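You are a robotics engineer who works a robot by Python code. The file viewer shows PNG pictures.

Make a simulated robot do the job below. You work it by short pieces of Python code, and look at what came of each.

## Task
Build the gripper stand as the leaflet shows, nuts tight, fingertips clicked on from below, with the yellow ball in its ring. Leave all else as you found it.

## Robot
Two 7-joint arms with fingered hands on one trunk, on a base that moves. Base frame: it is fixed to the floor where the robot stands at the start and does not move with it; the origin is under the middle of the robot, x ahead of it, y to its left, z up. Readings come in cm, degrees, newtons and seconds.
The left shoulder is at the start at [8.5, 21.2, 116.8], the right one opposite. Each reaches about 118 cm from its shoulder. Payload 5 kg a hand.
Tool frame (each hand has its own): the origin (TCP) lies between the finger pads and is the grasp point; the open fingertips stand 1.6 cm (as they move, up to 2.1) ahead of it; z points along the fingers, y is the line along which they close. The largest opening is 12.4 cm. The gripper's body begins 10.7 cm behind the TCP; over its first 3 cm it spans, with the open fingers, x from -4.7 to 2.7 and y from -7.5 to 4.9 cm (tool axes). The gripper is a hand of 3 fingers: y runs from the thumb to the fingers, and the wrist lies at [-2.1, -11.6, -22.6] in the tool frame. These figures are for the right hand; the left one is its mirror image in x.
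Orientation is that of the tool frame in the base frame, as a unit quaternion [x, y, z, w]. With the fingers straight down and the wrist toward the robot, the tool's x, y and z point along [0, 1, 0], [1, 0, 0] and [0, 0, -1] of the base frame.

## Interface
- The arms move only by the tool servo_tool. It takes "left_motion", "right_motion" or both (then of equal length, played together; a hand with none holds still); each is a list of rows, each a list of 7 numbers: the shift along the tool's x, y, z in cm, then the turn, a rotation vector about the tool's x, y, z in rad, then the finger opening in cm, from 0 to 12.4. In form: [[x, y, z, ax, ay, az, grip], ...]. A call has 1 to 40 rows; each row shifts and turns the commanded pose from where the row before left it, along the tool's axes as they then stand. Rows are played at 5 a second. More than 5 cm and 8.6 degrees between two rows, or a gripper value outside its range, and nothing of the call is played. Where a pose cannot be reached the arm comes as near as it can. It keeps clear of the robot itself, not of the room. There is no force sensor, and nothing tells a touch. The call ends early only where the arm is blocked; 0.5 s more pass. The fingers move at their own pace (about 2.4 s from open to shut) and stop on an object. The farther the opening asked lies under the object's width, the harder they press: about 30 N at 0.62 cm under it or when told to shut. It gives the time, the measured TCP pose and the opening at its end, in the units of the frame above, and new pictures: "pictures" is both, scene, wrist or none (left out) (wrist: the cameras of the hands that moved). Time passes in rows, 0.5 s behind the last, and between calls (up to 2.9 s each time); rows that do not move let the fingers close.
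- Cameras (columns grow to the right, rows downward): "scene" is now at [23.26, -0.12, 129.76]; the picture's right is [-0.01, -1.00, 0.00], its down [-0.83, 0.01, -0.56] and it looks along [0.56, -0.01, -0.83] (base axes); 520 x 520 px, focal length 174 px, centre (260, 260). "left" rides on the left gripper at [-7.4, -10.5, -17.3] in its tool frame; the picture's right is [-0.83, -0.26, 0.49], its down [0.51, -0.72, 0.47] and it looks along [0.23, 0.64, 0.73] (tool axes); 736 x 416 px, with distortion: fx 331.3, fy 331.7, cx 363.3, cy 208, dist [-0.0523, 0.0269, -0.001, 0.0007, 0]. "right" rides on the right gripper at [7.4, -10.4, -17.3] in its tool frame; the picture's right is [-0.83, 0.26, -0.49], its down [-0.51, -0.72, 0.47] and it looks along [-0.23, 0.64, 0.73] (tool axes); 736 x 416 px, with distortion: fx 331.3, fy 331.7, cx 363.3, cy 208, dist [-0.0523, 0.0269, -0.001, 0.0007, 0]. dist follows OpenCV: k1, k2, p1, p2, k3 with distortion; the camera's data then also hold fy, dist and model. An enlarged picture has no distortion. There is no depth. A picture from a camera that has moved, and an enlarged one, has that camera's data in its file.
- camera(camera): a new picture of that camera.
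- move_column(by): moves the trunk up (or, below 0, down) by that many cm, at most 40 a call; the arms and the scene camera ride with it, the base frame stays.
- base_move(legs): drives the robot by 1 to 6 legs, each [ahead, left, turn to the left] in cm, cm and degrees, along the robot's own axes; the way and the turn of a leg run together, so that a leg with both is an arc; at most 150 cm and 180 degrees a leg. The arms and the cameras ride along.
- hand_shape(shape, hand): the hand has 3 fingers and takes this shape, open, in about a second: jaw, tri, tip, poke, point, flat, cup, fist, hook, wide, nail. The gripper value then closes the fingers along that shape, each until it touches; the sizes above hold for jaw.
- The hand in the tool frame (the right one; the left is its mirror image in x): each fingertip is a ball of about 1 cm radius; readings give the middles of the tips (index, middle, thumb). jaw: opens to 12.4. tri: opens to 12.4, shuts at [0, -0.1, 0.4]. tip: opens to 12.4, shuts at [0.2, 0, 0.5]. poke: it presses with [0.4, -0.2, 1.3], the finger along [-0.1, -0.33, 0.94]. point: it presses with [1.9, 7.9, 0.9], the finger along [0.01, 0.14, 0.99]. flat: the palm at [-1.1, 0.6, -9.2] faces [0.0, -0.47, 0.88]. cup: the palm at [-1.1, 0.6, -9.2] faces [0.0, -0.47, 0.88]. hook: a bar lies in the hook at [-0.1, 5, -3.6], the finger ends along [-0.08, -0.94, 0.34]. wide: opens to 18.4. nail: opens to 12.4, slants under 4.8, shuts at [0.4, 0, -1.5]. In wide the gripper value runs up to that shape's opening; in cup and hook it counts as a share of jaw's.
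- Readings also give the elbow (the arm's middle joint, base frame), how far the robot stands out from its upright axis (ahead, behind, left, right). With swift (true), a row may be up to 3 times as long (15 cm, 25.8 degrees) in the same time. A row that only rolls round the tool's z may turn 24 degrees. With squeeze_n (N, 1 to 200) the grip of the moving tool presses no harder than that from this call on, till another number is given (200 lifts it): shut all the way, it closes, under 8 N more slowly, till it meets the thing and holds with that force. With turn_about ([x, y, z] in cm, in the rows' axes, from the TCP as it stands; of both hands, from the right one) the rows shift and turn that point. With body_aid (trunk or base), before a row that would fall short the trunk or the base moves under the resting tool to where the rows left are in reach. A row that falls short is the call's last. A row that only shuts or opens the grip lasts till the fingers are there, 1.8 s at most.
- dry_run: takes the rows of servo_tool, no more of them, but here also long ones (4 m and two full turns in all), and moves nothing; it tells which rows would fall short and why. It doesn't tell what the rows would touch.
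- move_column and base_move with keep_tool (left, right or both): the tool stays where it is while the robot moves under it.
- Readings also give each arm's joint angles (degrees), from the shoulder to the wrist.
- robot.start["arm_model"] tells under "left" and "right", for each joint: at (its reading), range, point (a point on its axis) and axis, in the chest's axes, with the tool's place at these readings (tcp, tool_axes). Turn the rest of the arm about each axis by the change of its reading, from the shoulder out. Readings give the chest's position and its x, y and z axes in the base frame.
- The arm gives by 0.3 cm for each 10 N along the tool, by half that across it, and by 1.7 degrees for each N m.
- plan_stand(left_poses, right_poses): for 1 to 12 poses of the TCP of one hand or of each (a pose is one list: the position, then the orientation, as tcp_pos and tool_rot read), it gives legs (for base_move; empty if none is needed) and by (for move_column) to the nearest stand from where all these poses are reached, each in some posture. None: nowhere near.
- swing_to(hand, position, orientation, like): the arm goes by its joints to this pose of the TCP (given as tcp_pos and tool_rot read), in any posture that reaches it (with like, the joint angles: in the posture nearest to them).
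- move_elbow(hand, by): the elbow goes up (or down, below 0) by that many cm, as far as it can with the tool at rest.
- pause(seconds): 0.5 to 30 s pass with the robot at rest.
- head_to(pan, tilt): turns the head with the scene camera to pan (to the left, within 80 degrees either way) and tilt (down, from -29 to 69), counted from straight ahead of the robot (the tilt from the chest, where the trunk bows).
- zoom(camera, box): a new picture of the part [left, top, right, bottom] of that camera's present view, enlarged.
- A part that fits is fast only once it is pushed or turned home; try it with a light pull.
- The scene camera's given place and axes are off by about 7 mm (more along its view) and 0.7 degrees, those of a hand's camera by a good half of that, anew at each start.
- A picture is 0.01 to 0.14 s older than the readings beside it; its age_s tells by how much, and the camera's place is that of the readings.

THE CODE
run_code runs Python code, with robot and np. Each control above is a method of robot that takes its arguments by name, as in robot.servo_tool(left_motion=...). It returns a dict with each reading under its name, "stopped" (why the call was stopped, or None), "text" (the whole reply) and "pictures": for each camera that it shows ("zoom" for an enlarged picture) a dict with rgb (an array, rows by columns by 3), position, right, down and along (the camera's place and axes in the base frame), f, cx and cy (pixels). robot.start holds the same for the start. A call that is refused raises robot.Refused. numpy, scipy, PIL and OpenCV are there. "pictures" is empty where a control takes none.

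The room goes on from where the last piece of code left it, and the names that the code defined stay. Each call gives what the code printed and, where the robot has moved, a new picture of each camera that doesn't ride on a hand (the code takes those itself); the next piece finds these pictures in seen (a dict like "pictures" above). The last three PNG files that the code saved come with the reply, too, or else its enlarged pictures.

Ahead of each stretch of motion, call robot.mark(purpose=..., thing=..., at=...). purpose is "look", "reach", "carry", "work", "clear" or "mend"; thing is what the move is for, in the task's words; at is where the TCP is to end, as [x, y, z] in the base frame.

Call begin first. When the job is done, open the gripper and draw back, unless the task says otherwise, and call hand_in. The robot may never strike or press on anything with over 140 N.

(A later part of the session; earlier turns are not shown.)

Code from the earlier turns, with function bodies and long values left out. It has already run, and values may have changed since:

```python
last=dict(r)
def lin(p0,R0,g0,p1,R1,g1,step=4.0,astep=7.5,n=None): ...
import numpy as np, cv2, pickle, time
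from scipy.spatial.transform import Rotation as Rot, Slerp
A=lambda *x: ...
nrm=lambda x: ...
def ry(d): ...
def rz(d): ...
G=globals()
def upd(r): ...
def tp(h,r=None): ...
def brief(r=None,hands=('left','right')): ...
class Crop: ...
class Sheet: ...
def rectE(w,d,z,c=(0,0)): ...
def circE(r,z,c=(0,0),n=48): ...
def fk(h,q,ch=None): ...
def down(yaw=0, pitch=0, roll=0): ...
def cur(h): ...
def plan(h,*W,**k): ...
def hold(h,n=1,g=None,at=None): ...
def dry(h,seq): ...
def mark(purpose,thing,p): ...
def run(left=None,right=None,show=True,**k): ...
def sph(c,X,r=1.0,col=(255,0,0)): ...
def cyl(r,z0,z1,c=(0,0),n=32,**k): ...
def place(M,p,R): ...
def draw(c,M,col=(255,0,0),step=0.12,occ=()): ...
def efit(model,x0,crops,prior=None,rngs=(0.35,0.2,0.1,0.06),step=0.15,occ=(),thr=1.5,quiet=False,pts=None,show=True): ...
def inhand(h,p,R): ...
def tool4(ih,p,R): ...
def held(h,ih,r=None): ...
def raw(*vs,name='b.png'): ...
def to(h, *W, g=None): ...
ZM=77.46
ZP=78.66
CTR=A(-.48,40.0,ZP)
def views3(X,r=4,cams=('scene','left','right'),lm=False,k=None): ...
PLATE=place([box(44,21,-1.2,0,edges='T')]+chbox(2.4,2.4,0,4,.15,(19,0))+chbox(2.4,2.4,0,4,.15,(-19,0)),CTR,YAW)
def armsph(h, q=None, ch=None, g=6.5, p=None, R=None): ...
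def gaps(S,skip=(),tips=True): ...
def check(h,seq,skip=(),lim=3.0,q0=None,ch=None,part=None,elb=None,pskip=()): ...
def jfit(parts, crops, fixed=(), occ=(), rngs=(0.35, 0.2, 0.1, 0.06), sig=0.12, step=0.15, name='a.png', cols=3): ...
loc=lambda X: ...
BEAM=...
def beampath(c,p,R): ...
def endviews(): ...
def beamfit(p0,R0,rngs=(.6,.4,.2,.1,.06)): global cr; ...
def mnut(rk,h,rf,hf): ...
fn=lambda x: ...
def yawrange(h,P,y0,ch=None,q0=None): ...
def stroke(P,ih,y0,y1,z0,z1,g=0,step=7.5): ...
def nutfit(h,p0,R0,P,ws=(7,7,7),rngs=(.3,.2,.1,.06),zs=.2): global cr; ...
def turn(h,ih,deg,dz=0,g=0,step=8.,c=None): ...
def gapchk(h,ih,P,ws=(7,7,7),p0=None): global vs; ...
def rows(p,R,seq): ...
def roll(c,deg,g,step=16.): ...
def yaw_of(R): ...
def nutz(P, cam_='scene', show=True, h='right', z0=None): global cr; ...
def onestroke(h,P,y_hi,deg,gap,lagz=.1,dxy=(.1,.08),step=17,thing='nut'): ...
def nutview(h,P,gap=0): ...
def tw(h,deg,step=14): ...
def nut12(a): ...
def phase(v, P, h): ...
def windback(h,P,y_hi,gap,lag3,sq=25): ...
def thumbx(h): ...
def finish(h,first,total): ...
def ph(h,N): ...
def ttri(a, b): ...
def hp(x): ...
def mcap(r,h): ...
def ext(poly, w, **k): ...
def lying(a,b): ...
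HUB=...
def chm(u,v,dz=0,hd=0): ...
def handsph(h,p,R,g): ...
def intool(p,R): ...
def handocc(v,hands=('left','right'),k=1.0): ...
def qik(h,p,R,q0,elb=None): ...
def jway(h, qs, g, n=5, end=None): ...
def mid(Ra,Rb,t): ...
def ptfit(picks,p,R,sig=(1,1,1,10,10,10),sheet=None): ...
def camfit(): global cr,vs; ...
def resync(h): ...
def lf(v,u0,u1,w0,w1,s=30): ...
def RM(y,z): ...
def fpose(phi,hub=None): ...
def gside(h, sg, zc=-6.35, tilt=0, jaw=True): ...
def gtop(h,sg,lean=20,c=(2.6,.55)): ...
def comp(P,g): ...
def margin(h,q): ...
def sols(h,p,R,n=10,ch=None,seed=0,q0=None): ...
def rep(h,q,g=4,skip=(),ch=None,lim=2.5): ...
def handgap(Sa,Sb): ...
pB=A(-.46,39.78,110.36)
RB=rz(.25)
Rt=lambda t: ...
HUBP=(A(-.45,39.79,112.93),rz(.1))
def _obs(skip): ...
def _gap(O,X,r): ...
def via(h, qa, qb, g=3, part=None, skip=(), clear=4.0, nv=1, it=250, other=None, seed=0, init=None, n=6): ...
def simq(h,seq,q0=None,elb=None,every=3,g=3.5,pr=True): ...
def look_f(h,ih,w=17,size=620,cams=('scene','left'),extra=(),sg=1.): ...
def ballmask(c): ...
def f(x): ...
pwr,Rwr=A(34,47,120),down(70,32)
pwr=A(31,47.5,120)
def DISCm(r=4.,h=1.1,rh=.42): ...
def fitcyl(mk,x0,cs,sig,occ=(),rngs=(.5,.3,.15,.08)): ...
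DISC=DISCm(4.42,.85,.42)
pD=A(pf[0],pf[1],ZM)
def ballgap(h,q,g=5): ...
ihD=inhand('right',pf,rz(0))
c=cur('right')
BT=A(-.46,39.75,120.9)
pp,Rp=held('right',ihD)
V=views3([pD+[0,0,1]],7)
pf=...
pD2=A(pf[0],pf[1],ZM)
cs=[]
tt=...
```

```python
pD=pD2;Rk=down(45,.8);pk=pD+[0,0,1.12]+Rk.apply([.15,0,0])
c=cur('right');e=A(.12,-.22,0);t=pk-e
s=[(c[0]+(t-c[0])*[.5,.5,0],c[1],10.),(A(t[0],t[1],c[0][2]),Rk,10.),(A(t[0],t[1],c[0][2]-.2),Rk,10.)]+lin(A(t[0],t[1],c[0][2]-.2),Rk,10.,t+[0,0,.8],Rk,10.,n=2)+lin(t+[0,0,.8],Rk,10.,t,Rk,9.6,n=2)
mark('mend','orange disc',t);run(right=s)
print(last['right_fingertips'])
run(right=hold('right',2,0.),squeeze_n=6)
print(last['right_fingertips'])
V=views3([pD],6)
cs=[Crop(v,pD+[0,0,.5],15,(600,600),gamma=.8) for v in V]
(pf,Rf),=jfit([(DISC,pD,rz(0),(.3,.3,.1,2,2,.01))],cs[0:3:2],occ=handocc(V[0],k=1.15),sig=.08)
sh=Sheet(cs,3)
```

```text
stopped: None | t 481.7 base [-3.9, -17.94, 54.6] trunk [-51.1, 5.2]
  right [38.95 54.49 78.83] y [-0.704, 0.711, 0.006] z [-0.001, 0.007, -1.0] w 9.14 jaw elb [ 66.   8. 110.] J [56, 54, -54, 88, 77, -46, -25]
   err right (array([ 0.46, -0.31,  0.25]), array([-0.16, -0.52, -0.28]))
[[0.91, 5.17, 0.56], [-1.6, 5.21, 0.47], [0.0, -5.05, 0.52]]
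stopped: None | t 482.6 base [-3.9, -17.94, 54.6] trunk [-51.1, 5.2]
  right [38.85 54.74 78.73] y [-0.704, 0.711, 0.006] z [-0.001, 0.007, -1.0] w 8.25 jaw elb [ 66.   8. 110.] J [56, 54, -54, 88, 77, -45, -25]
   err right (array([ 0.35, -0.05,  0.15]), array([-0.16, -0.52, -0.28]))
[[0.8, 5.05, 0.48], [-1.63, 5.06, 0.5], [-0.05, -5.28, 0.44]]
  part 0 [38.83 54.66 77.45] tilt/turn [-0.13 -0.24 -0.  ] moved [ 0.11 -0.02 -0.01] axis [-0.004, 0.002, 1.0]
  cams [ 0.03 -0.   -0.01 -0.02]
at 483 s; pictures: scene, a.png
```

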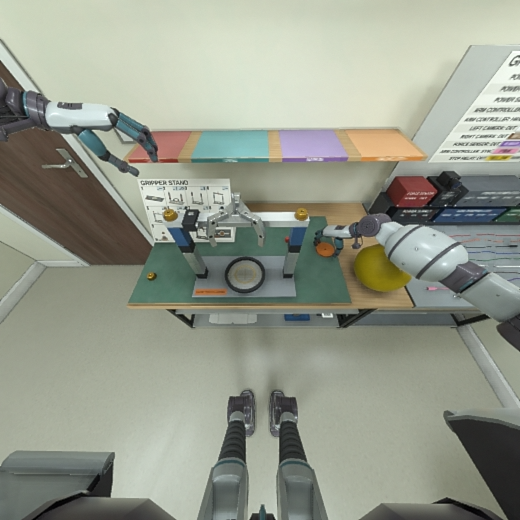

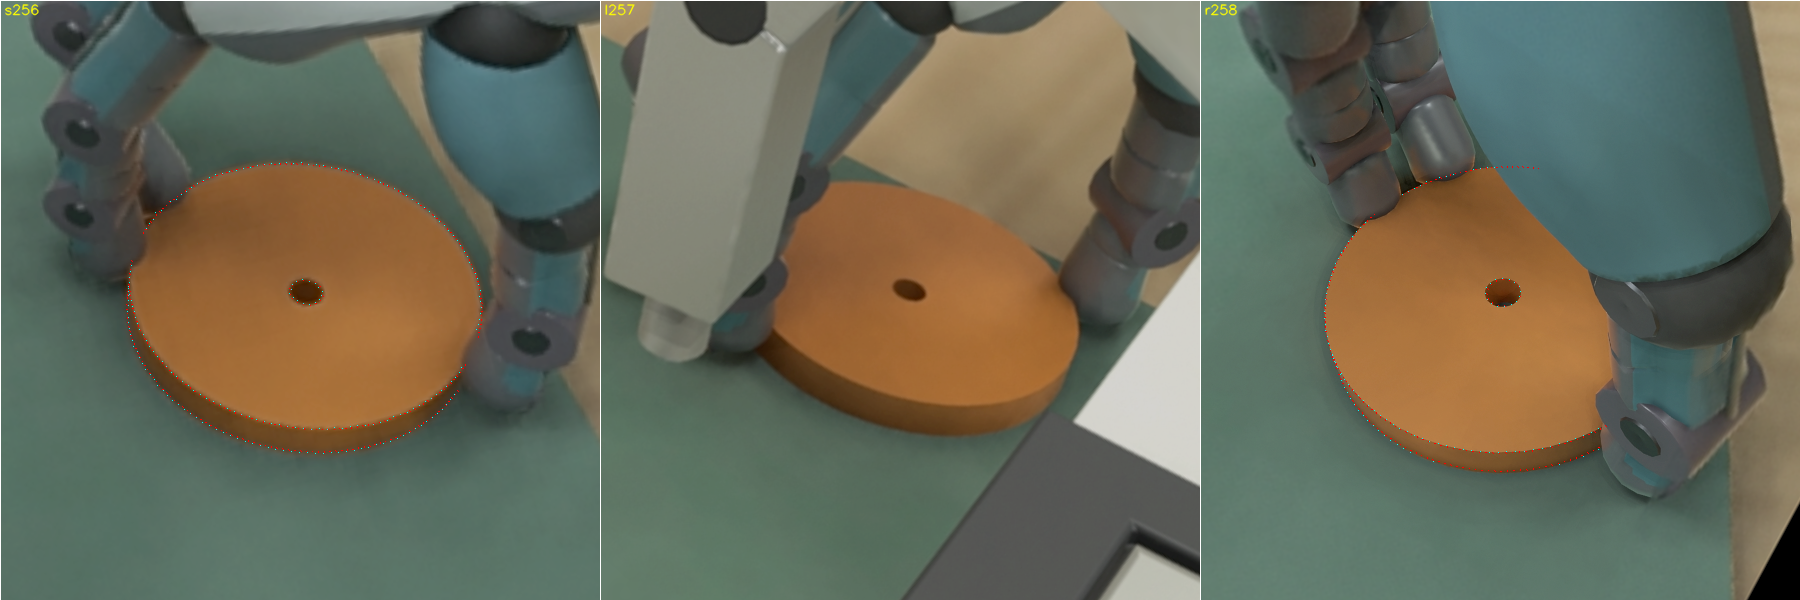

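```python
ihD=inhand('right',pf,rz(0));c=cur('right')
run(right=to('right',(c[0]+[0,0,1.1],c[1],2)));print(last['right_fingertips'])
pp,Rp=held('right',ihD);V=views3([pp],6,cams=('scene','right'))
cs=[Crop(v,pp+[0,0,.5],15,(600,600),gamma=.8) for v in V]
(pf,Rf),=jfit([(DISC,pp,Rp,(.3,.3,.3,3,3,.01))],cs,occ=handocc(V[0],k=1.15),sig=.08)
r=upd(robot.pause(seconds=1));brief(hands=('right',));print(last['right_fingertips'])
V=views3([pp],6,cams=('scene','right'))
cs=[Crop(v,pp+[0,0,.5],15,(600,600),gamma=.8) for v in V]
(pf,Rf),=jfit([(DISC,pp,Rp,(.3,.3,.3,3,3,.01))],cs,occ=handocc(V[0],k=1.15),sig=.08)
```

```text
stopped: None | t 483.6 base [-3.9, -17.94, 54.6] trunk [-51.1, 5.2]
  right [38.88 54.62 79.57] y [-0.705, 0.709, 0.012] z [-0.005, 0.012, -1.0] w 8.05 jaw elb [ 66.   8. 110.] J [56, 55, -54, 89, 78, -46, -24]
   err right (array([ 0.38, -0.18, -0.11]), array([ 0.11, -0.3 , -0.16]))
[[0.93, 5.1, 0.53], [-1.63, 4.96, 0.47], [0.12, -5.06, 0.38]]
  part 0 [38.79 54.57 78.19] tilt/turn [-1.08  0.52 -0.  ] moved [-0.07  0.04 -0.1 ] axis [0.013, 0.014, 1.0]
  cams [-0.04  0.01  0.03  0.04]
stopped: None | t 484.6 base [-3.9, -17.94, 54.6] trunk [-51.1, 5.2]
  right [38.88 54.61 79.56] y [-0.705, 0.709, 0.012] z [-0.005, 0.012, -1.0] w 8.05 jaw elb [ 66.   8. 110.] J [56, 55, -54, 89, 78, -46, -24]
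[[0.81, 5.1, 0.51], [-1.63, 4.96, 0.47], [0.12, -5.06, 0.38]]
  part 0 [38.79 54.56 78.19] tilt/turn [-1.14  0.52 -0.  ] moved [-0.06  0.02 -0.1 ] axis [0.013, 0.015, 1.0]
  cams [-0.04  0.01  0.03  0.04]
at 485 s; pictures: scene, a.png
```

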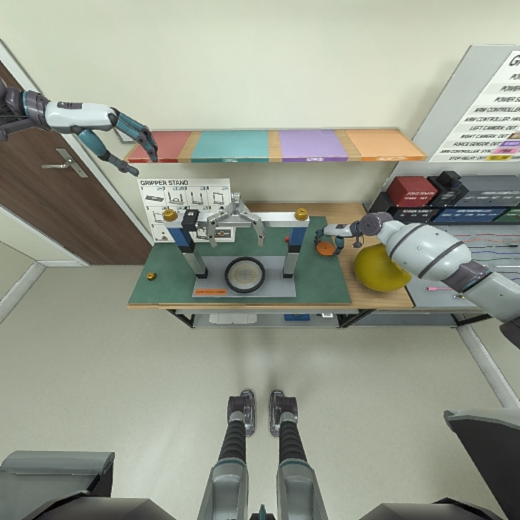

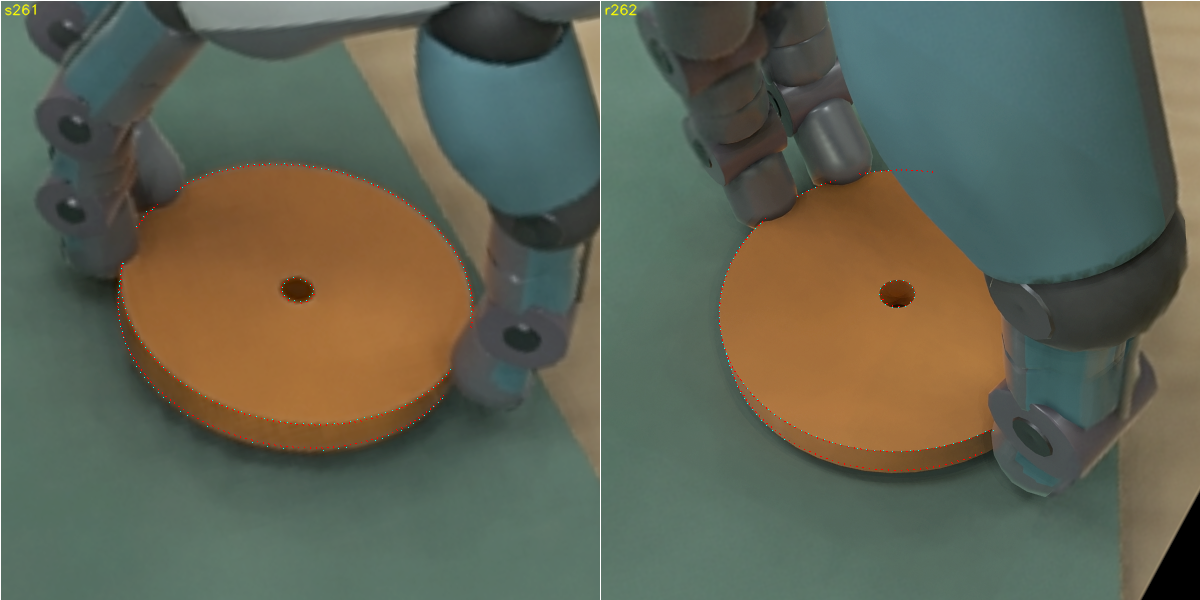

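```python
ihD=inhand('right',pf,Rf);print(ihD[0])
c=cur('right');a,Ra=tool4(ihD,BT+[0,0,1.2],rz(45));print(a,Ra.as_matrix())
s=plan('right',(c[0]+[0,0,7],c[1],0.,.45),(A(34,50,112),mid(c[1],Ra,.35),0.,.8),(A(22,44,125.5),mid(c[1],Ra,.7),0.,.8),(a+[4,.5,1],Ra,0.,.7),(a,Ra,0.,.35),blend=9,acc=.2)
q=check('right',s,lim=6,part=(DISC,ihD),pskip=('table',));dry('right',s)
print(handgap(armsph('right',q,None,8),armsph('left',None,None,5)))
```

```text
[0.1  0.01 1.37]
[ -0.43  39.82 123.47] [[-0.   -1.   -0.01]
 [-1.    0.    0.03]
 [-0.02  0.01 -1.  ]]
right 33 rows ikerr 0.0 end J [103.  32. -67. 111.  99. -73. -12.] elb [ 51.  30. 130.] | gaps: beam 1.6(tip@30), ball 2.0(fore@0), beam* 2.1(PART@32), table 3.2(thumb@0)
right 33 rows: every row is in reach
right fingertips at the last pose, as now bent (base frame): [[18.0, 34.9, 122.8], [19.5, 36.7, 122.8], [26.7, 29.6, 122.8]]
(np.float64(16.467949364338146), 'finger', 'finger')
at 485 s; pictures: scene
```

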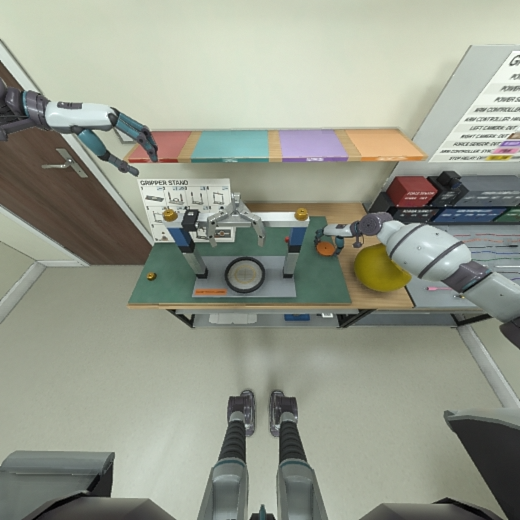

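```python
mark('carry','orange disc',a);run(right=s);print(last['right_fingertips'])
BOLT=[cyl(.385,1.2,8.0,n=24,edges='V')]
STK=[HUB[0]]+BOLT
FINGS=OBST['f90']+OBST['f210']+OBST['f330']
def look_b(h,ih,M,w=16,size=620,cams=('scene','left','right'),extra=(),sg=1.,zc=119.,base=None):
    pp,Rp=held(h,ih);G['V']=V=views3([pp,A(-.46,39.75,zc-3)],6,cams=cams)
    cs=[Crop(v,A(-.46,39.75,zc),w,(size,size),gamma=.8) for v in V]
    occ=handocc(V[0],('left','right'),1.15)+[m for m in place(BEAM,pB,RB)[:1]]+FINGS+list(extra)
    (p1,R1),(ph,Rh)=jfit([(M,pp,Rp,(.3*sg,.3*sg,.2*sg,2*sg,2*sg,.01)),(base or STK,*HUBP,(.15,.15,.06,.4,.4,.5))],cs,occ=occ,sig=.15,rngs=((.5,) if sg>1 else ())+(.3,.2,.1,.06),step=.1)
    top=ph+Rh.apply([0,0,8.0]);print('  part - bolt top',p1-top)
    return (p1,R1),top
HUBP=(A(-.46,39.73,112.87),rz(.1))
Pf,top=look_b('right',ihD,DISC,w=19)
```

```text
stopped: None | t 491.7 base [-3.9, -17.94, 54.6] trunk [-51.1, 5.2]
  right [ -0.43  39.65 123.27] y [-1.0, 0.009, 0.012] z [-0.012, 0.029, -1.0] w 2.7 jaw elb [ 48.  30. 124.] J [94, 28, -55, 112, 93, -83, -10]
   err right (array([-0.  , -0.17, -0.2 ]), array([ 0.21, -0.07, -0.27]))
[[0.67, 2.14, 0.51], [-1.55, 2.06, 0.48], [-0.01, -2.74, 0.39]]
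  part 0 [ -0.57  39.61 121.83] tilt/turn [-0.18  1.19  0.  ] moved [-0.1   0.02 -0.07] axis [0.02, -0.001, 1.0]
  part 1 [ -0.4   39.7  112.92] tilt/turn [-0.15  0.16  0.11] moved [ 0.06 -0.03  0.05] axis [0.003, 0.003, 1.0]
  cams [-0.02  0.03 -0.16 -0.07  0.02 -0.02]
  part - bolt top [-0.19 -0.12  0.91]
at 492 s; pictures: scene, a.png
```

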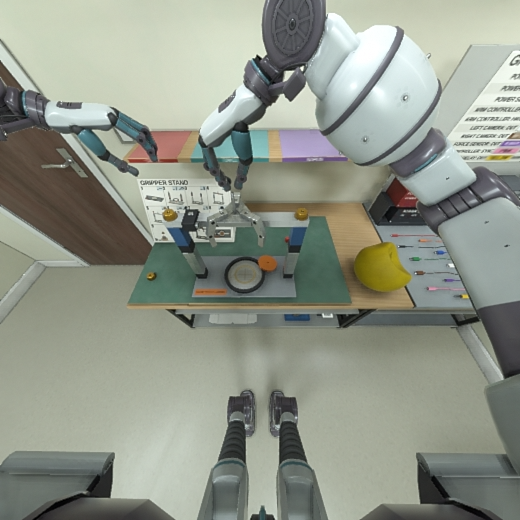

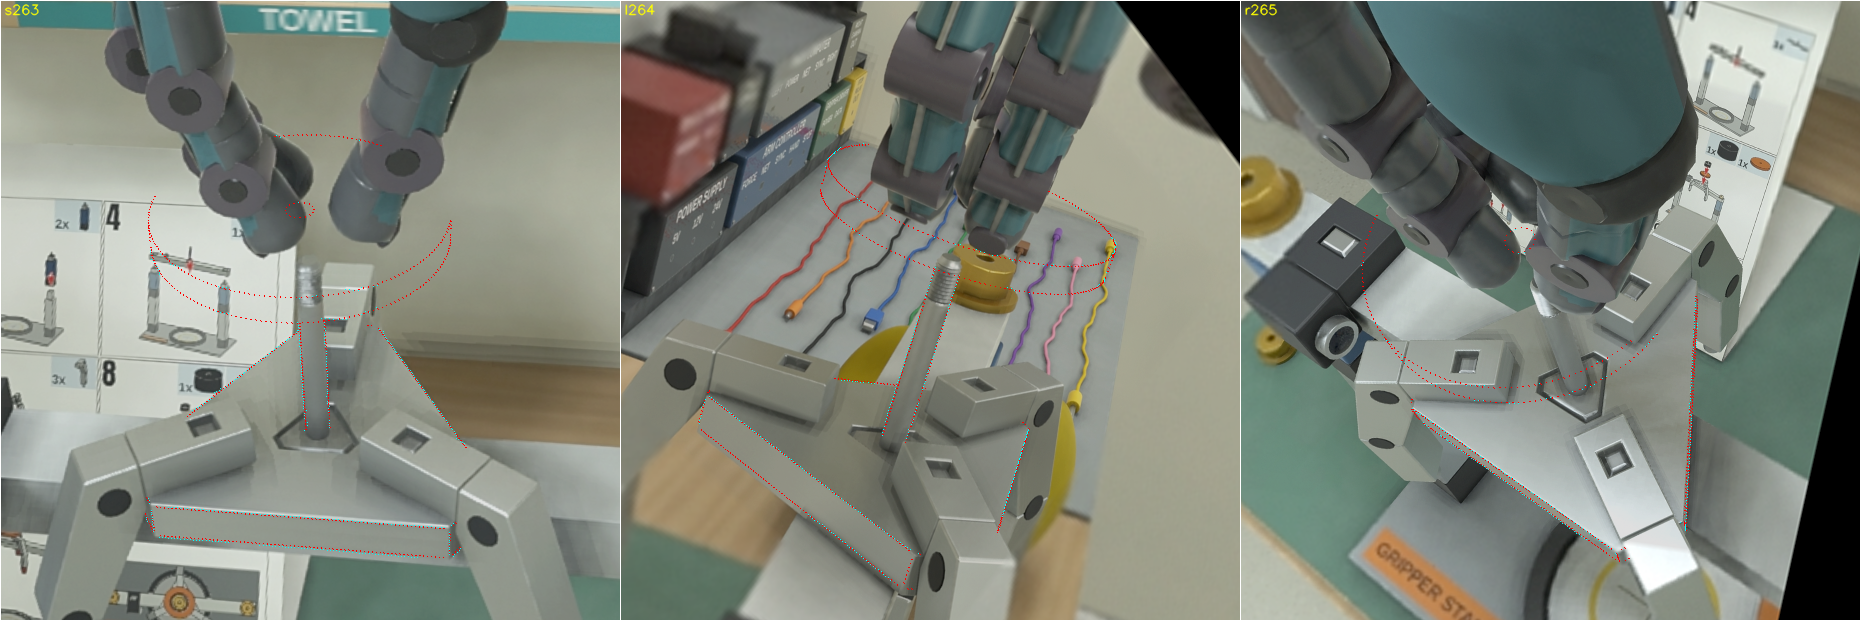

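```python
r=upd(robot.pause(seconds=1));brief(hands=('right',))
V=views3([A(8,44,79),A(0,40,79)],10)
cs=[Crop(v,A(6,43,79),28,(640,640),gamma=.8) for v in V]
for c_ in cs: c_.lines(circE(9.12,80.2,CTR[:2])+circE(7.78,80.2,CTR[:2])+rectE(44,21,ZP,CTR[:2]),(0,255,0))
sh=Sheet(cs,3);raw(V[1],V[2])
```

```text
stopped: None | t 493.4 base [-3.9, -17.94, 54.6] trunk [-51.1, 5.2]
  right [ -0.39  39.67 123.27] y [-1.0, 0.009, 0.011] z [-0.011, 0.031, -0.999] w 0.0 jaw elb [ 49.  30. 124.] J [93, 28, -55, 112, 93, -83, -10]
at 493 s; pictures: scene, a.png, b.png
```

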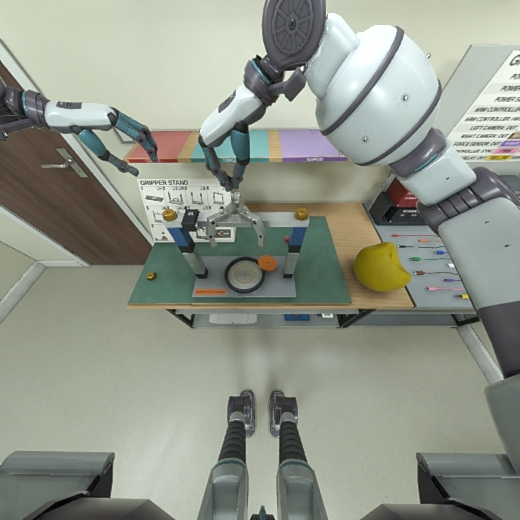

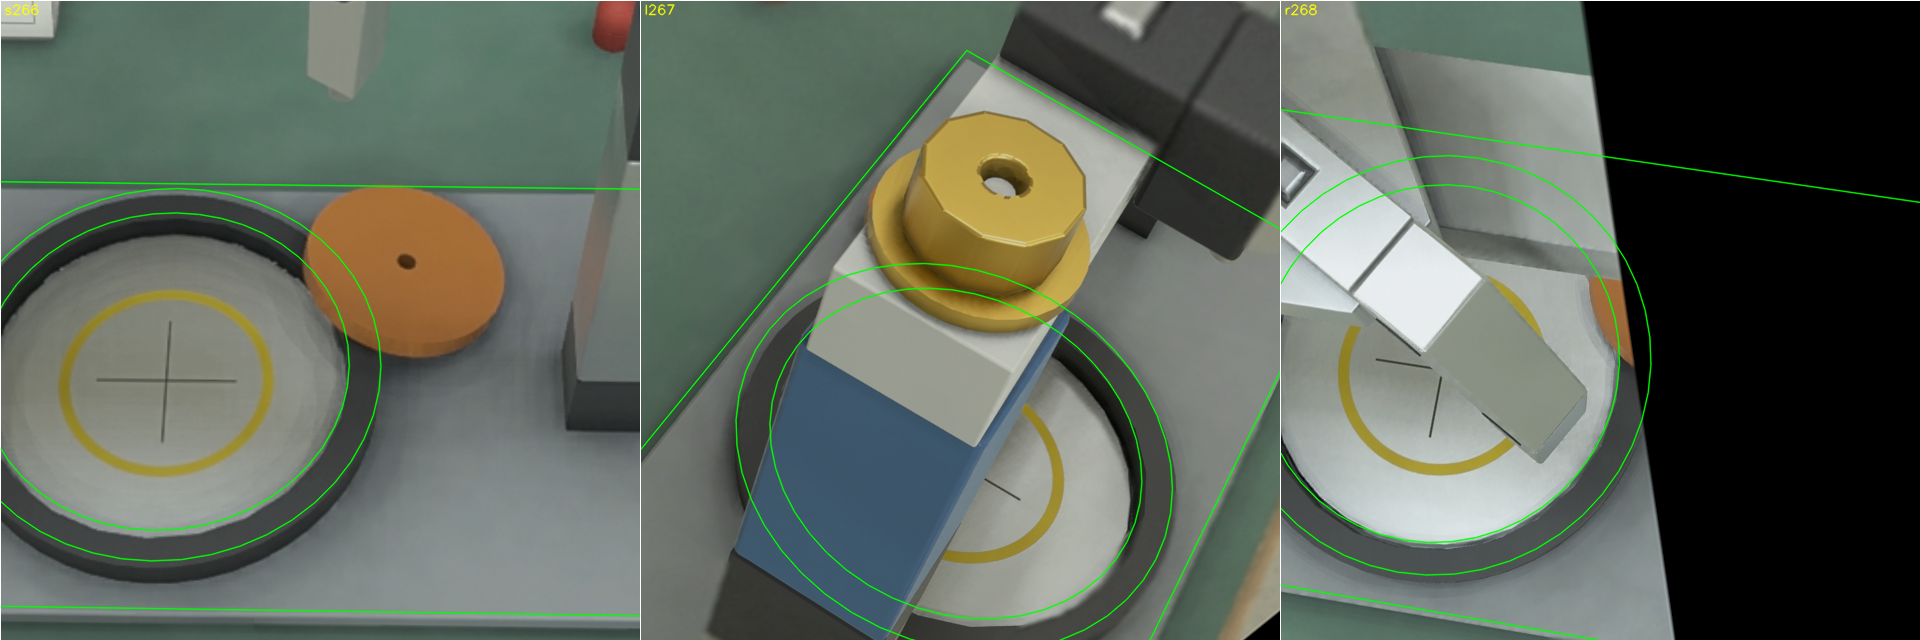

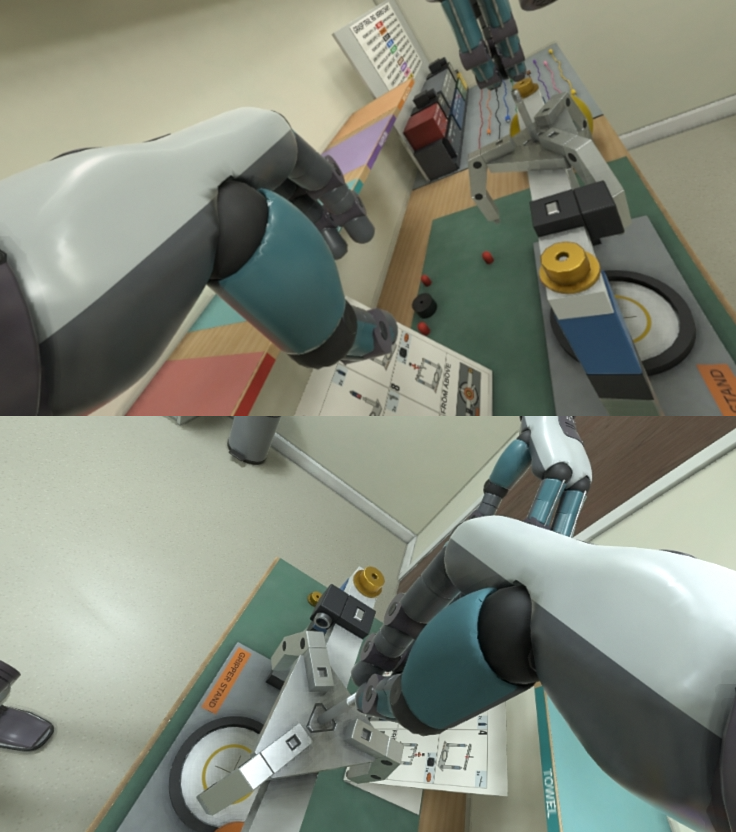

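```python
vs_=V[0]
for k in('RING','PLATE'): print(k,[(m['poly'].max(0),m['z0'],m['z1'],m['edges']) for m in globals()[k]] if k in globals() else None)
RNG=[cyl(9.12,1.2,2.74,n=48,edges='t',solid=False),cyl(7.78,2.74,2.74,n=48,edges='t',solid=False)]
c0=Crop(vs_,A(2,41,79),36,(900,700),gamma=.8);vs_.look([A(-8,40,79),A(12,40,79)],13)
c0=Crop(vs_,A(2,41,79),36,(900,700),gamma=.8)
dg=place([cyl(4.6,0,1.2)],A(9.4,45.3,79.5),Rot.identity())
(pp_,Rp_),=jfit([([PLATE[0]]+RNG,A(CTR[0],CTR[1],ZM),rz(0),(.4,.4,.01,.01,.01,1))],[c0],occ=dg+OBST['postR']+OBST['postL']+OBST['blueL']+OBST['blueR'],sig=.01,name='b.png')
sl=nrm(A(9.9,5.3,0));R0=Rot.from_rotvec(np.radians(13)*np.cross([0,0,1],sl))
c1=Crop(vs_,A(9.4,45,80),13,(800,800),gamma=.8)
def dm(x):
    R=Rot.from_rotvec(np.radians([x[2],x[3],0]));n=R.apply([0,0,1]);return A(x[0],x[1],ZP+4.42*np.hypot(n[0],n[1])),R
def ringgap(x):
    p,R=dm(x);t=np.linspace(0,2*np.pi,720);X=np.c_[pp_[0]+9.12*np.cos(t),pp_[1]+9.12*np.sin(t),80.2+0*t];Y=R.inv().apply(X-p);m=np.hypot(Y[:,0],Y[:,1])<4.42
    return -Y[m,2].max() if m.any() else 1.
x0=A(9.4,45.2,*np.degrees(R0.as_rotvec())[:2])
x=efit(lambda x:place(DISC,*dm(x)),x0,[c1],rngs=(.7,.4,.2,.1,.06));print(dm(x)[0],dm(x)[1].apply([0,0,1]).round(3),ringgap(x))
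PDd=dm(x);sh=Sheet([c1],1)
```

```text
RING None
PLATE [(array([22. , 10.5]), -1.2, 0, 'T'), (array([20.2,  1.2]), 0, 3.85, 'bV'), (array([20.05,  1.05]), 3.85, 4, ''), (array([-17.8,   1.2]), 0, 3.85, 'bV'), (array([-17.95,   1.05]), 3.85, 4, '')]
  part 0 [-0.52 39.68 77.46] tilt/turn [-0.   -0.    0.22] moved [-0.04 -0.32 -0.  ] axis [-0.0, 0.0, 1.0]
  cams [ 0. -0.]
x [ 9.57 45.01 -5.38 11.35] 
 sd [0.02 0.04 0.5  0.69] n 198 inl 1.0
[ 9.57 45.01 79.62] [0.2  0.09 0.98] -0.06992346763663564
at 493 s; pictures: b.png, a.png
```

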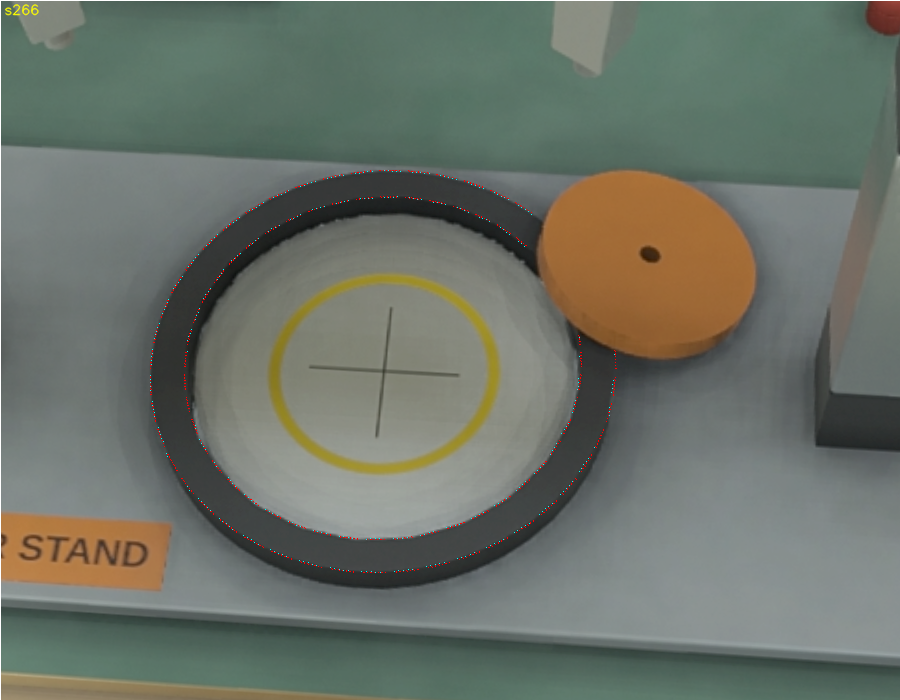

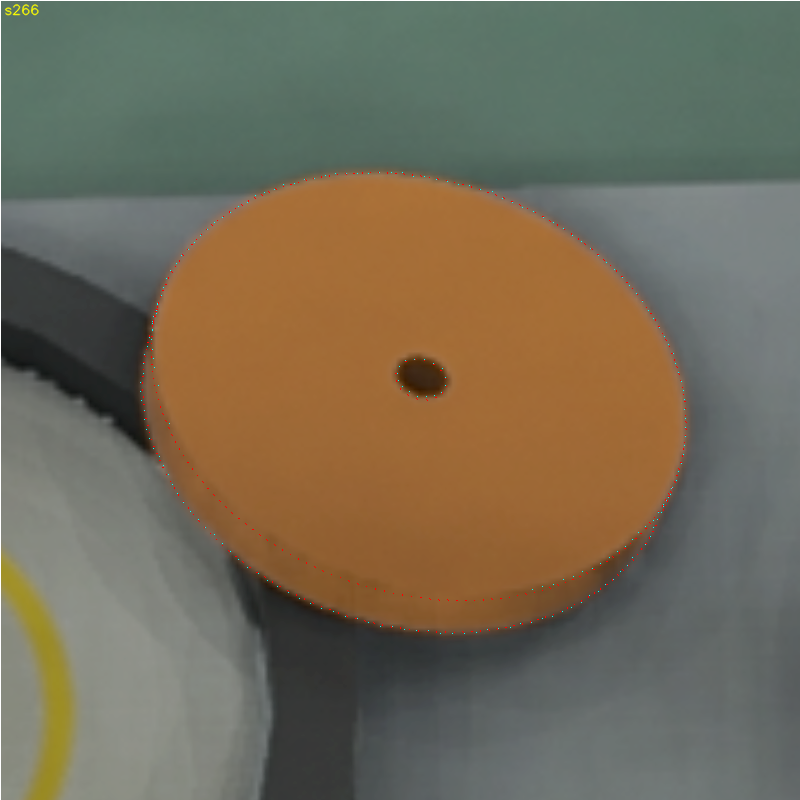

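```python
pD,RD=PDd;nD=RD.apply([0,0,1]);cD=pD+nD*.425;ax0=nrm(np.cross(nD,[0,0,1]))
OBST['plate']=[OBST['plate'][0],cyl(9.12,ZP,80.2,(-.52,39.7),n=24)];print(ax0,OBST['plate'][0]['p'])
def gdisc(psi,rho):
    y=Rot.from_rotvec(nD*np.radians(psi)).apply(ax0);R=RM(y,-nD)*ry(rho);return cD-R.apply([0,0,.45]),R
out=[]
for h in('left','right'):
    G['SHAPE']={h:'tip'}
    for psi in(-20,0,20,160,180,200):
        for rho in(-60,-45,-30,0,30,45,60):
            p,R=gdisc(psi,rho);gp=gaps(handsph(h,p,R,10.2),(),False);k=min(gp,key=lambda k:gp[k][0] if k!='plate' else 9)
            if gp[k][0]<1: continue
            for q in sols(h,p,R,n=5,q0=last[h+'_joint angles']):
                gp=gaps(armsph(h,q,None,10.2),(),False);m=min(v[0] for k,v in gp.items() if k!='plate')
                if m>1.5 and margin(h,q)>8 and q[1]>10: print(h,psi,rho,'y',R.apply([0,1,0]).round(2).tolist(),'z',R.apply([0,0,1]).round(2).tolist(),rep(h,q,10.2,lim=4.5))
G['SHAPE']={}
```

```text
[ 0.43 -0.9   0.  ] [-0.48 40.   77.46]
left 160 -60 y [-0.1, 0.99, -0.07] z [0.75, 0.03, -0.67] J [41, 40, -55, 109, 23, -37, 88] m 34 elb [-42.   5.  98.] | plate 0.4(mid), table 2.3(finger), f330 4.5(camera)
left 160 -60 y [-0.1, 0.99, -0.07] z [0.75, 0.03, -0.67] J [28, 29, -36, 109, -150, 44, -115] m 13 elb [-35.  -2.  91.] | plate 0.4(mid), table 2.3(finger), f330 4.5(camera)
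left 180 -60 y [-0.43, 0.9, -0.0] z [0.67, 0.32, -0.68] J [22, 23, -37, 114, -5, -50, 92] m 29 elb [-31.  -6.  88.] | plate 0.6(mid), table 2.7(thumb), postR 3.3(tip), f330 3.9(camera)
left 180 -45 y [-0.43, 0.9, -0.0] z [0.48, 0.23, -0.84] J [39, 30, -56, 115, -2, -70, 101] m 28 elb [-36.   5.  93.] | plate 1.7(mid), f330 2.8(camera), table 3.0(thumb), postR 3.3(tip), blueR 4.1(camera)
left 200 -60 y [-0.7, 0.71, 0.07] z [0.49, 0.56, -0.67] J [17, 14, -38, 114, 147, 60, -71] m 17 elb [-23. -10.  86.] | plate 0.6(mid), postR 1.6(thumb), table 2.1(thumb)
right 180 -60 y [-0.43, 0.9, -0.0] z [0.67, 0.32, -0.68] J [57, 22, -79, 107, -15, -98, 30] m 17 elb [43. 17. 97.] | plate 1.5(thumb), table 2.7(thumb), postR 3.3(tip)
right 180 -60 y [-0.43, 0.9, -0.0] z [0.67, 0.32, -0.68] J [45, 19, -65, 107, 155, 93, -162] m 8 elb [41. 10. 92.] | plate 1.5(thumb), table 2.7(thumb), postR 3.3(tip)
right 200 -60 y [-0.7, 0.71, 0.07] z [0.49, 0.56, -0.67] J [53, 31, -78, 114, -19, -77, 23] m 29 elb [50. 13. 98.] | plate 0.6(finger), postR 1.6(thumb), table 2.1(thumb)
at 493 s; pictures: none, as the robot has not moved
```

```python
G['SHAPE']={'left':'tip','right':'jaw'}
pg,Rg=gdisc(180,-52);zg=Rg.apply([0,0,1]);ihD=(Rg.inv().apply(pD-pg),Rg.inv()*RD)
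qg=qik('left',pg,Rg,A(39,30,-56,115,-2,-70,101),[-45,5,102]);print(rep('left',qg,10.2,lim=6))
for yaw in(-30,-60,-90,-120):
    a,Ra=tool4(ihD,BT+[0,0,1.],rz(yaw));q=qik('left',a,Ra,A(80,60,-60,120,60,-20,20),[-57,8,125]);print(yaw,Ra.apply([0,1,0]),Ra.apply([0,0,1]),rep('left',q,9,lim=5))
pre=pg-zg*5.5+[0,0,.8];qp=qik('left',pre,Rg,qg,[-46,3,104]);print(rep('left',qp,10.4,lim=6))
c=cur('left');q0=A(last['left_joint angles']);OBST['disc']=place(DISC[:1],pD,RD)
W=[(A(-34,40,114),mid(c[1],Rg,.2),11.),(A(-27,27,98),mid(c[1],Rg,.55),10.6),(A(-7,33,91),mid(c[1],Rg,.92),10.4),(pre,Rg,10.4,.6)]
GRIP_=GRIP['left'];s=plan('left',*W,blend=8)
simq('left',s,g=10.5,every=3);check('left',s,lim=6);dry('left',s)
```

```text
J [48, 37, -69, 115, -4, -63, 119] m 29 elb [-40.   9.  99.] | plate 1.2(mid), f330 2.7(camera), table 2.9(thumb), postR 3.3(tip)
-30 [0.08 1.   0.  ] [ 0.79 -0.06 -0.62] J [80, 68, -55, 134, 74, -44, 81] m 9 elb [-57.   7. 125.] | beam 4.1(tip)
-60 [0.57 0.82 0.  ] [ 0.65 -0.45 -0.62] J [86, 62, -61, 117, 118, -51, 27] m 27 elb [-55.  12. 125.] | beam 4.1(mid)
-90 [0.9  0.43 0.  ] [ 0.34 -0.71 -0.62] J [93, 50, -67, 100, 137, -75, 0] m 27 elb [-48.  20. 126.] | beam 4.0(mid)
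-120 [ 1.   -0.08  0.  ] [-0.06 -0.79 -0.62] J [99, 37, -74, 85, 144, -98, -18] m 16 elb [-40.  28. 128.] | beam 4.0(mid)
J [47, 42, -64, 123, 0, -66, 115] m 21 elb [-43.   7. 100.] | f330 0.9(camera), f210 3.9(wrist), plate 5.2(thumb)
0 [-27.  49. 122.] J [88, 76, -59, 100, 134, -58, -53] m 30 elb [-59.   2. 129.] | 
3 [-31.  44. 117.] J [74, 87, -56, 107, 141, -49, -55] m 23 elb [-62.  -7. 131.] | 
6 [-32.  37. 110.] J [79, 99, -75, 118, 151, -32, -59] m 13 elb [-62. -15. 135.] | 
9 [-29.  30. 102.] J [96, 104, -105, 129, 141, -15, -46] m 15 elb [-61. -20. 133.] | blueL 4.0(tip)
12 [-21.  29.  96.] J [41, 96, -65, 137, 148, 17, -41] m 6 elb [-62. -12. 135.] | blueL 1.3(finger), postL 1.9(finger)
15 [-11.  32.  93.] J [102, 76, -129, 140, 164, 44, -41] m 0 elb [-60.   1. 129.] | postL 1.0(finger), blueL 1.2(finger)
18 [-4. 35. 90.] J [111, 53, -142, 136, 164, 62, -18] m 0 elb [-51.  19. 131.] | f210 2.9(palm), postL 3.8(palm), blueL 3.8(palm)
21 [ 1. 39. 88.] J [111, 41, -142, 131, 164, 66, -9] m 0 elb [-43.  26. 132.] | f210 3.2(palm)
24 [ 5. 43. 86.] J [87, 44, -112, 125, 164, 66, -29] m 0 elb [-45.  21. 119.] | f210 3.1(fore), f330 3.9(camera)
25 [ 6. 43. 85.] J [54, 44, -74, 124, 164, 66, -56] m 0 elb [-45.  10. 104.] | f330 2.2(camera)
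left 26 rows ikerr 10.2 end J [ 54.  44. -74. 124. 164.  66. -56.] elb [-45.  10. 104.] | gaps: blueL 0.2(finger@14), postL 0.3(finger@14), f330 0.9(camera@25), f210 2.9(fore@23), disc 3.9(tip@25), beam 4.1(fore@23), plate 5.2(thumb@25)
left 26 rows: left hand would fall short: row 20, 21, 22, 23, 24, 25 (row 20: joint 2, 5 at its end (1 is at the shoulder); short by 1.3 cm and 1.0 degrees; another posture of the arm reaches the last pose; with body_aid the robot looks for a place from which the rows are in reach)
left fingertips at the last pose, as now bent (base frame): [[31.6, 35.2, 85.5], [29.8, 35.5, 84.0], [29.7, 28.5, 85.2]]
at 493 s; pictures: scene
```

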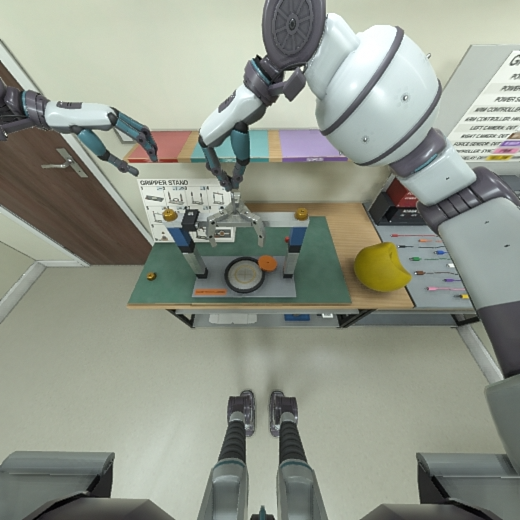

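```python
pg,Rg=gdisc(180,-55);zg=Rg.apply([0,0,1]);ihD=(Rg.inv().apply(pD-pg),Rg.inv()*RD);hz=nrm(zg*[1,1,0])
qg=qik('left',pg,Rg,A(39,30,-56,115,-2,-70,101),[-45,5,102]);print(rep('left',qg,10.2,lim=6))
pre=pg-hz*3+[0,0,2.3];qp=qik('left',pre,Rg,qg,[-46,3,104]);print(rep('left',qp,10.4,lim=6))
v1=qik('left',A(-35,36,103),down(-45,5),A(80,80,-70,115,100,-40,-10),[-58,0,120]);v2=qik('left',A(-20,25,86),down(-10,0,-15),A(40,60,-50,125,40,-50,50),[-52,-8,105])
print(rep('left',v1,10,lim=6),'\n',rep('left',v2,10,lim=6))
qs=via('left',q0,qp,10.4,nv=2,init=[v1,v2],it=350,n=7,clear=4)
s=plan('left',*jway('left',qs,10.4,3,end=(pre,Rg)),blend=4)
simq('left',s,g=10.5,every=3);check('left',s,lim=6);dry('left',s)
```

```text
J [47, 38, -69, 115, -6, -59, 122] m 29 elb [-41.   8.  99.] | disc -0.2(mid), plate 1.0(mid), table 2.8(thumb), f330 3.0(camera), postR 3.3(tip)
J [46, 42, -66, 119, -5, -60, 120] m 24 elb [-43.   7. 100.] | disc 1.9(tip), plate 2.4(thumb), f330 2.5(camera), table 5.1(thumb), f210 5.3(wrist), postR 6.0(tip)
J [112, 95, -104, 120, 103, -42, -29] m 23 elb [-62. -13. 132.] |  
 J [-12, 60, 1, 137, 41, -51, 37] m 6 elb [-55. -21. 110.] | postL 5.1(finger)
via [[90.0, 98.0, -102.0, 124.0, 100.0, -36.0, -38.0], [-4.0, 52.0, -10.0, 143.0, 32.0, -41.0, 49.0]] cost 237 gap 1.4 len 104 turn 132 [[-35.0, 25.0, 90.0], [-6.0, 27.0, 93.0]]
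0 [-26.  50. 122.] J [88, 75, -60, 100, 132, -59, -53] m 31 elb [-59.   3. 129.] | 
3 [-29.  47. 114.] J [80, 79, -59, 105, 124, -55, -49] m 38 elb [-60.  -1. 129.] | 
6 [-32.  41. 105.] J [73, 85, -62, 111, 117, -49, -45] m 32 elb [-61.  -5. 130.] | blueL 4.2(finger), beam 4.5(finger)
9 [-34.  35.  97.] J [67, 91, -67, 117, 110, -42, -43] m 26 elb [-62. -10. 132.] | 
12 [-34.  26.  91.] J [61, 97, -73, 124, 103, -33, -39] m 20 elb [-62. -13. 135.] | 
15 [-24.  26.  89.] J [59, 88, -71, 129, 84, -35, -17] m 15 elb [-62.  -8. 129.] | 
18 [-14.  26.  89.] J [57, 79, -71, 133, 69, -33, 6] m 11 elb [-60.  -4. 124.] | 
21 [-6. 26. 91.] J [48, 74, -65, 138, 41, -29, 42] m 6 elb [-59.  -3. 119.] | f210 4.1(palm)
24 [-6. 27. 93.] J [30, 76, -51, 141, 12, -30, 80] m 2 elb [-60.  -7. 119.] | f210 4.3(finger)
27 [-3. 31. 89.] J [27, 62, -47, 137, 9, -42, 92] m 7 elb [-55.  -6. 109.] | f210 4.2(palm)
30 [ 3. 38. 84.] J [29, 44, -47, 127, 6, -54, 97] m 17 elb [-45.  -3.  97.] | disc 3.3(tip), plate 4.3(finger)
33 [ 7. 44. 83.] J [28, 32, -44, 119, -3, -59, 99] m 24 elb [-37.  -2.  92.] | disc 1.9(tip), plate 2.4(thumb), f330 2.5(camera)
left 34 rows ikerr 0.0 end J [ 28.  32. -44. 119.  -3. -59.  99.] elb [-37.  -2.  92.] | gaps: disc 1.8(tip@32), plate 2.4(thumb@33), f330 2.5(camera@33), f210 4.1(palm@26), blueL 4.2(finger@6), beam 4.5(finger@6), table 5.1(thumb@33), postL 5.2(palm@17), postR 6.0(tip@33)
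left 34 rows: every row is in reach
left fingertips at the last pose, as now bent (base frame): [[32.1, 35.1, 82.9], [30.4, 35.4, 81.2], [30.2, 28.4, 82.4]]
at 493 s; pictures: scene
```

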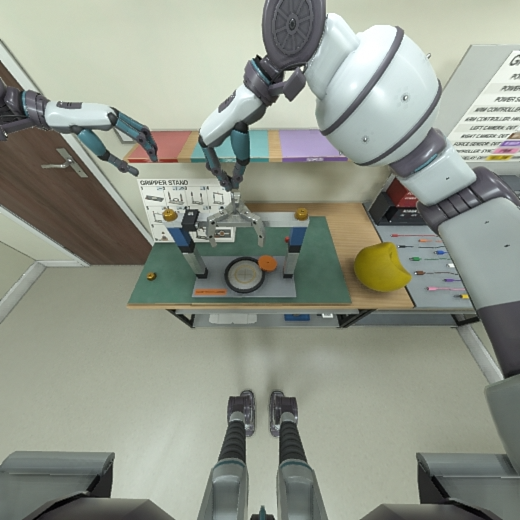

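```python
pg,Rg=gdisc(180,-46);zg=Rg.apply([0,0,1]);ihD=(Rg.inv().apply(pD-pg),Rg.inv()*RD);hz=nrm(zg*[1,1,0])
qg=qik('left',pg,Rg,A(39,30,-56,115,-2,-70,101),[-45,5,102]);print(rep('left',qg,10.2,lim=6))
pre=pg-hz*2.5+[0,0,1.9];qp=qik('left',pre,Rg,qg,[-46,3,104]);print(rep('left',qp,10.4,lim=6))
Rq=lambda q:Rot.from_matrix(fk('left',q)[1])
R1_,R2_=Rq(qs[1]),Rq(qs[2])
W=[(A(-34,40,108),mid(c[1],R1_,.5),10.4),(A(-33,25,89),R1_,10.4),(A(-9,27,86),mid(mid(R1_,R2_,.8),Rg,.3),10.4),(A(1,39,84),Rg,10.4),(pre,Rg,10.4,.6)]
s=plan('left',*W,blend=9)
simq('left',s,g=10.5,every=3);check('left',s,lim=6);check('left',s,lim=6,elb=A(-50,0,115));dry('left',s)
c_=cur('right');sR=plan('right',(c_[0]+[1,0,2.5],c_[1],3.),(A(14,44,127),mid(c_[1],Rwr,.5),5.),(pwr,Rwr,6.5),blend=4);check('right',sR,lim=4);dry('right',sR)
```

```text
J [50, 35, -68, 115, -1, -69, 113] m 28 elb [-39.  10.  98.] | disc 0.4(mid), plate 1.6(mid), f330 2.6(camera), table 3.0(thumb), postR 3.3(tip), blueR 4.4(camera), f210 5.8(fore)
J [49, 39, -67, 119, 1, -70, 112] m 25 elb [-41.   9.  99.] | f330 0.8(camera), disc 1.5(tip), plate 2.4(thumb), table 4.9(thumb), f210 5.0(wrist), postR 5.5(tip)
0 [-26.  49. 122.] J [88, 75, -60, 100, 133, -59, -53] m 31 elb [-59.   3. 129.] | 
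3 [-30.  45. 115.] J [79, 82, -57, 105, 129, -56, -52] m 34 elb [-61.  -3. 130.] | 
6 [-33.  39. 107.] J [72, 89, -61, 112, 125, -50, -52] m 32 elb [-62.  -8. 132.] | beam 4.8(finger), blueL 4.9(finger)
9 [-34.  33.  99.] J [66, 94, -67, 119, 116, -40, -47] m 24 elb [-62. -11. 134.] | 
12 [-31.  27.  90.] J [59, 95, -73, 126, 99, -29, -30] m 18 elb [-62. -12. 134.] | 
15 [-22.  26.  88.] J [55, 90, -76, 132, 54, -17, 28] m 12 elb [-62.  -9. 130.] | postL 4.9(finger)
18 [-13.  27.  86.] J [45, 81, -72, 136, 3, -28, 91] m 8 elb [-61.  -6. 123.] | postL 5.0(finger)
21 [-5. 32. 85.] J [41, 64, -66, 135, -2, -50, 106] m 9 elb [-56.  -2. 111.] | 
24 [ 1. 39. 84.] J [42, 47, -61, 127, 0, -67, 110] m 16 elb [-47.   3. 101.] | plate 3.6(thumb)
27 [ 6. 43. 83.] J [42, 37, -60, 120, 0, -70, 107] m 23 elb [-41.   6.  97.] | f330 1.0(camera), disc 1.8(tip), plate 2.5(thumb), f210 4.8(wrist)
28 [ 7. 44. 82.] J [42, 36, -59, 119, 0, -70, 106] m 25 elb [-39.   6.  96.] | f330 0.8(camera), disc 1.6(tip), plate 2.4(thumb), table 4.9(thumb), f210 5.0(wrist)
left 29 rows ikerr 0.0 end J [ 42.  36. -59. 119.  -0. -70. 106.] elb [-39.   6.  96.] | gaps: f330 0.8(camera@28), disc 1.5(tip@28), plate 2.4(thumb@28), postL 4.5(finger@16), f210 4.7(wrist@26), table 4.9(thumb@28), beam 5.0(finger@5), blueL 5.1(finger@6), postR 5.5(tip@28)
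left 29 rows ikerr 0.0 end J [ 58.  41. -78. 119.   2. -70. 121.] elb [-43.  13. 104.] | gaps: f330 0.8(camera@28), disc 1.5(tip@28), plate 2.4(thumb@28), postL 4.5(finger@16), f210 4.8(fore@28), table 4.9(thumb@28), beam 5.0(finger@5), blueL 5.1(finger@6), postR 5.5(tip@28)
left 29 rows: every row is in reach
left fingertips at the last pose, as now bent (base frame): [[32.7, 35.0, 82.3], [30.7, 35.4, 81.0], [30.7, 28.3, 82.0]]
right 12 rows ikerr 0.0 end J [ 58.  63. -26. 109. 119. -58. -43.] elb [ 70.   5. 117.] | gaps: beam 2.4(tip@0)
right 12 rows: every row is in reach
right fingertips at the last pose, as now bent (base frame): [[51.5, 20.8, 119.8], [53.7, 22.1, 119.8], [53.0, 20.3, 119.2]]
at 493 s; pictures: scene
```

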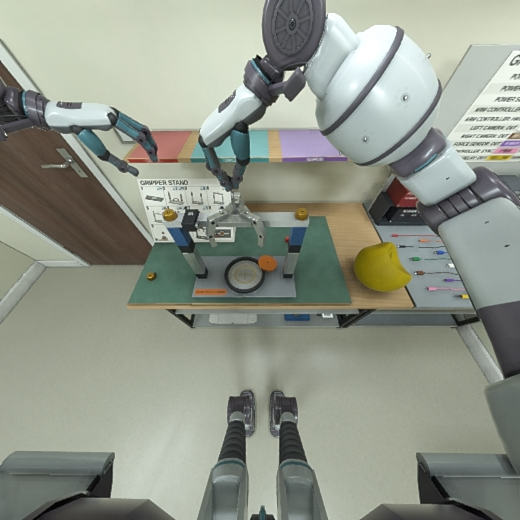

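```python
pg,Rg=gdisc(180,-49);zg=Rg.apply([0,0,1]);hz=nrm(zg*[1,1,0]);pre=pg-hz*2.5+[0,0,1.8]
mark('mend','orange disc',pre)
upd(robot.hand_shape(shape='tip',hand='left'));GRIP['left']=12.4;G['SHAPE']={}
c=cur('left')
W=[(A(-34.5,40,108),mid(c[1],R1_,.5),10.4),(A(-33,25,89),R1_,10.4),(A(-9,27,86),mid(mid(R1_,R2_,.8),Rg,.3),10.4),(A(1,39,83.6),Rg,10.4),(pre,Rg,10.4,.6)]
s=plan('left',*W,blend=9)
check('left',s,lim=5);print(min(gaps(handsph('left',*x_))['plate'][0] for x_ in s[-8:]));r=dry('left',s);assert 'every row' in r['text']
run(left=s,right=sR);print(last['left_fingertips'])
V=views3([cD],7,cams=('scene','left'))
cs=[Crop(v,cD,17,(760,760),gamma=.8) for v in V]
(pf,Rf),=jfit([(DISC,pD,RD,(.3,.3,.15,1.5,1.5,.01))],cs,occ=handocc(V[0],k=1.15),sig=.12)
```

```text
left 29 rows ikerr 0.0 end J [ 40.  36. -57. 119.  -2. -66. 107.] elb [-40.   5.  96.] | gaps: f330 1.2(camera@28), disc 1.5(tip@28), plate 2.2(thumb@28), postL 4.5(finger@16), table 4.8(thumb@28), f210 5.0(wrist@27), beam 5.0(finger@5)
1.009629825927709
left 29 rows: every row is in reach
left fingertips at the last pose, as now bent (base frame): [[32.5, 38.8, 81.9], [26.8, 32.2, 85.9], [30.1, 24.7, 82.0]]
stopped: None | t 501.1 base [-3.9, -17.94, 54.6] trunk [-51.1, 5.2]
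  left [ 7.21 43.94 82.15] y [-0.426, 0.905, 0.002] z [0.533, 0.253, -0.808] w 10.7 tip elb [-42.  10. 101.] J [51, 40, -70, 119, -1, -67, 118]
  right [ 31.14  47.26 119.85] y [-0.799, 0.292, 0.526] z [-0.493, 0.182, -0.851] w 6.34 jaw elb [ 70.   5. 116.] J [57, 62, -24, 109, 118, -59, -43]
   err left (array([ 0.06,  0.07, -0.05]), array([-0.02,  0.33, -0.15]))
   err right (array([ 0.14, -0.24, -0.15]), array([-0.04, -0.28, -0.1 ]))
[[0.03, 5.73, 0.75], [1.35, -0.41, -5.7], [-0.02, -6.28, 0.28]]
  part 0 [ 9.48 45.04 79.73] tilt/turn [-1.03  0.86  0.  ] moved [-0.08  0.02  0.11] axis [0.211, 0.111, 0.971]
  cams [ 0.04 -0.04 -0.07  0.04]
at 501 s; pictures: scene, a.png
```

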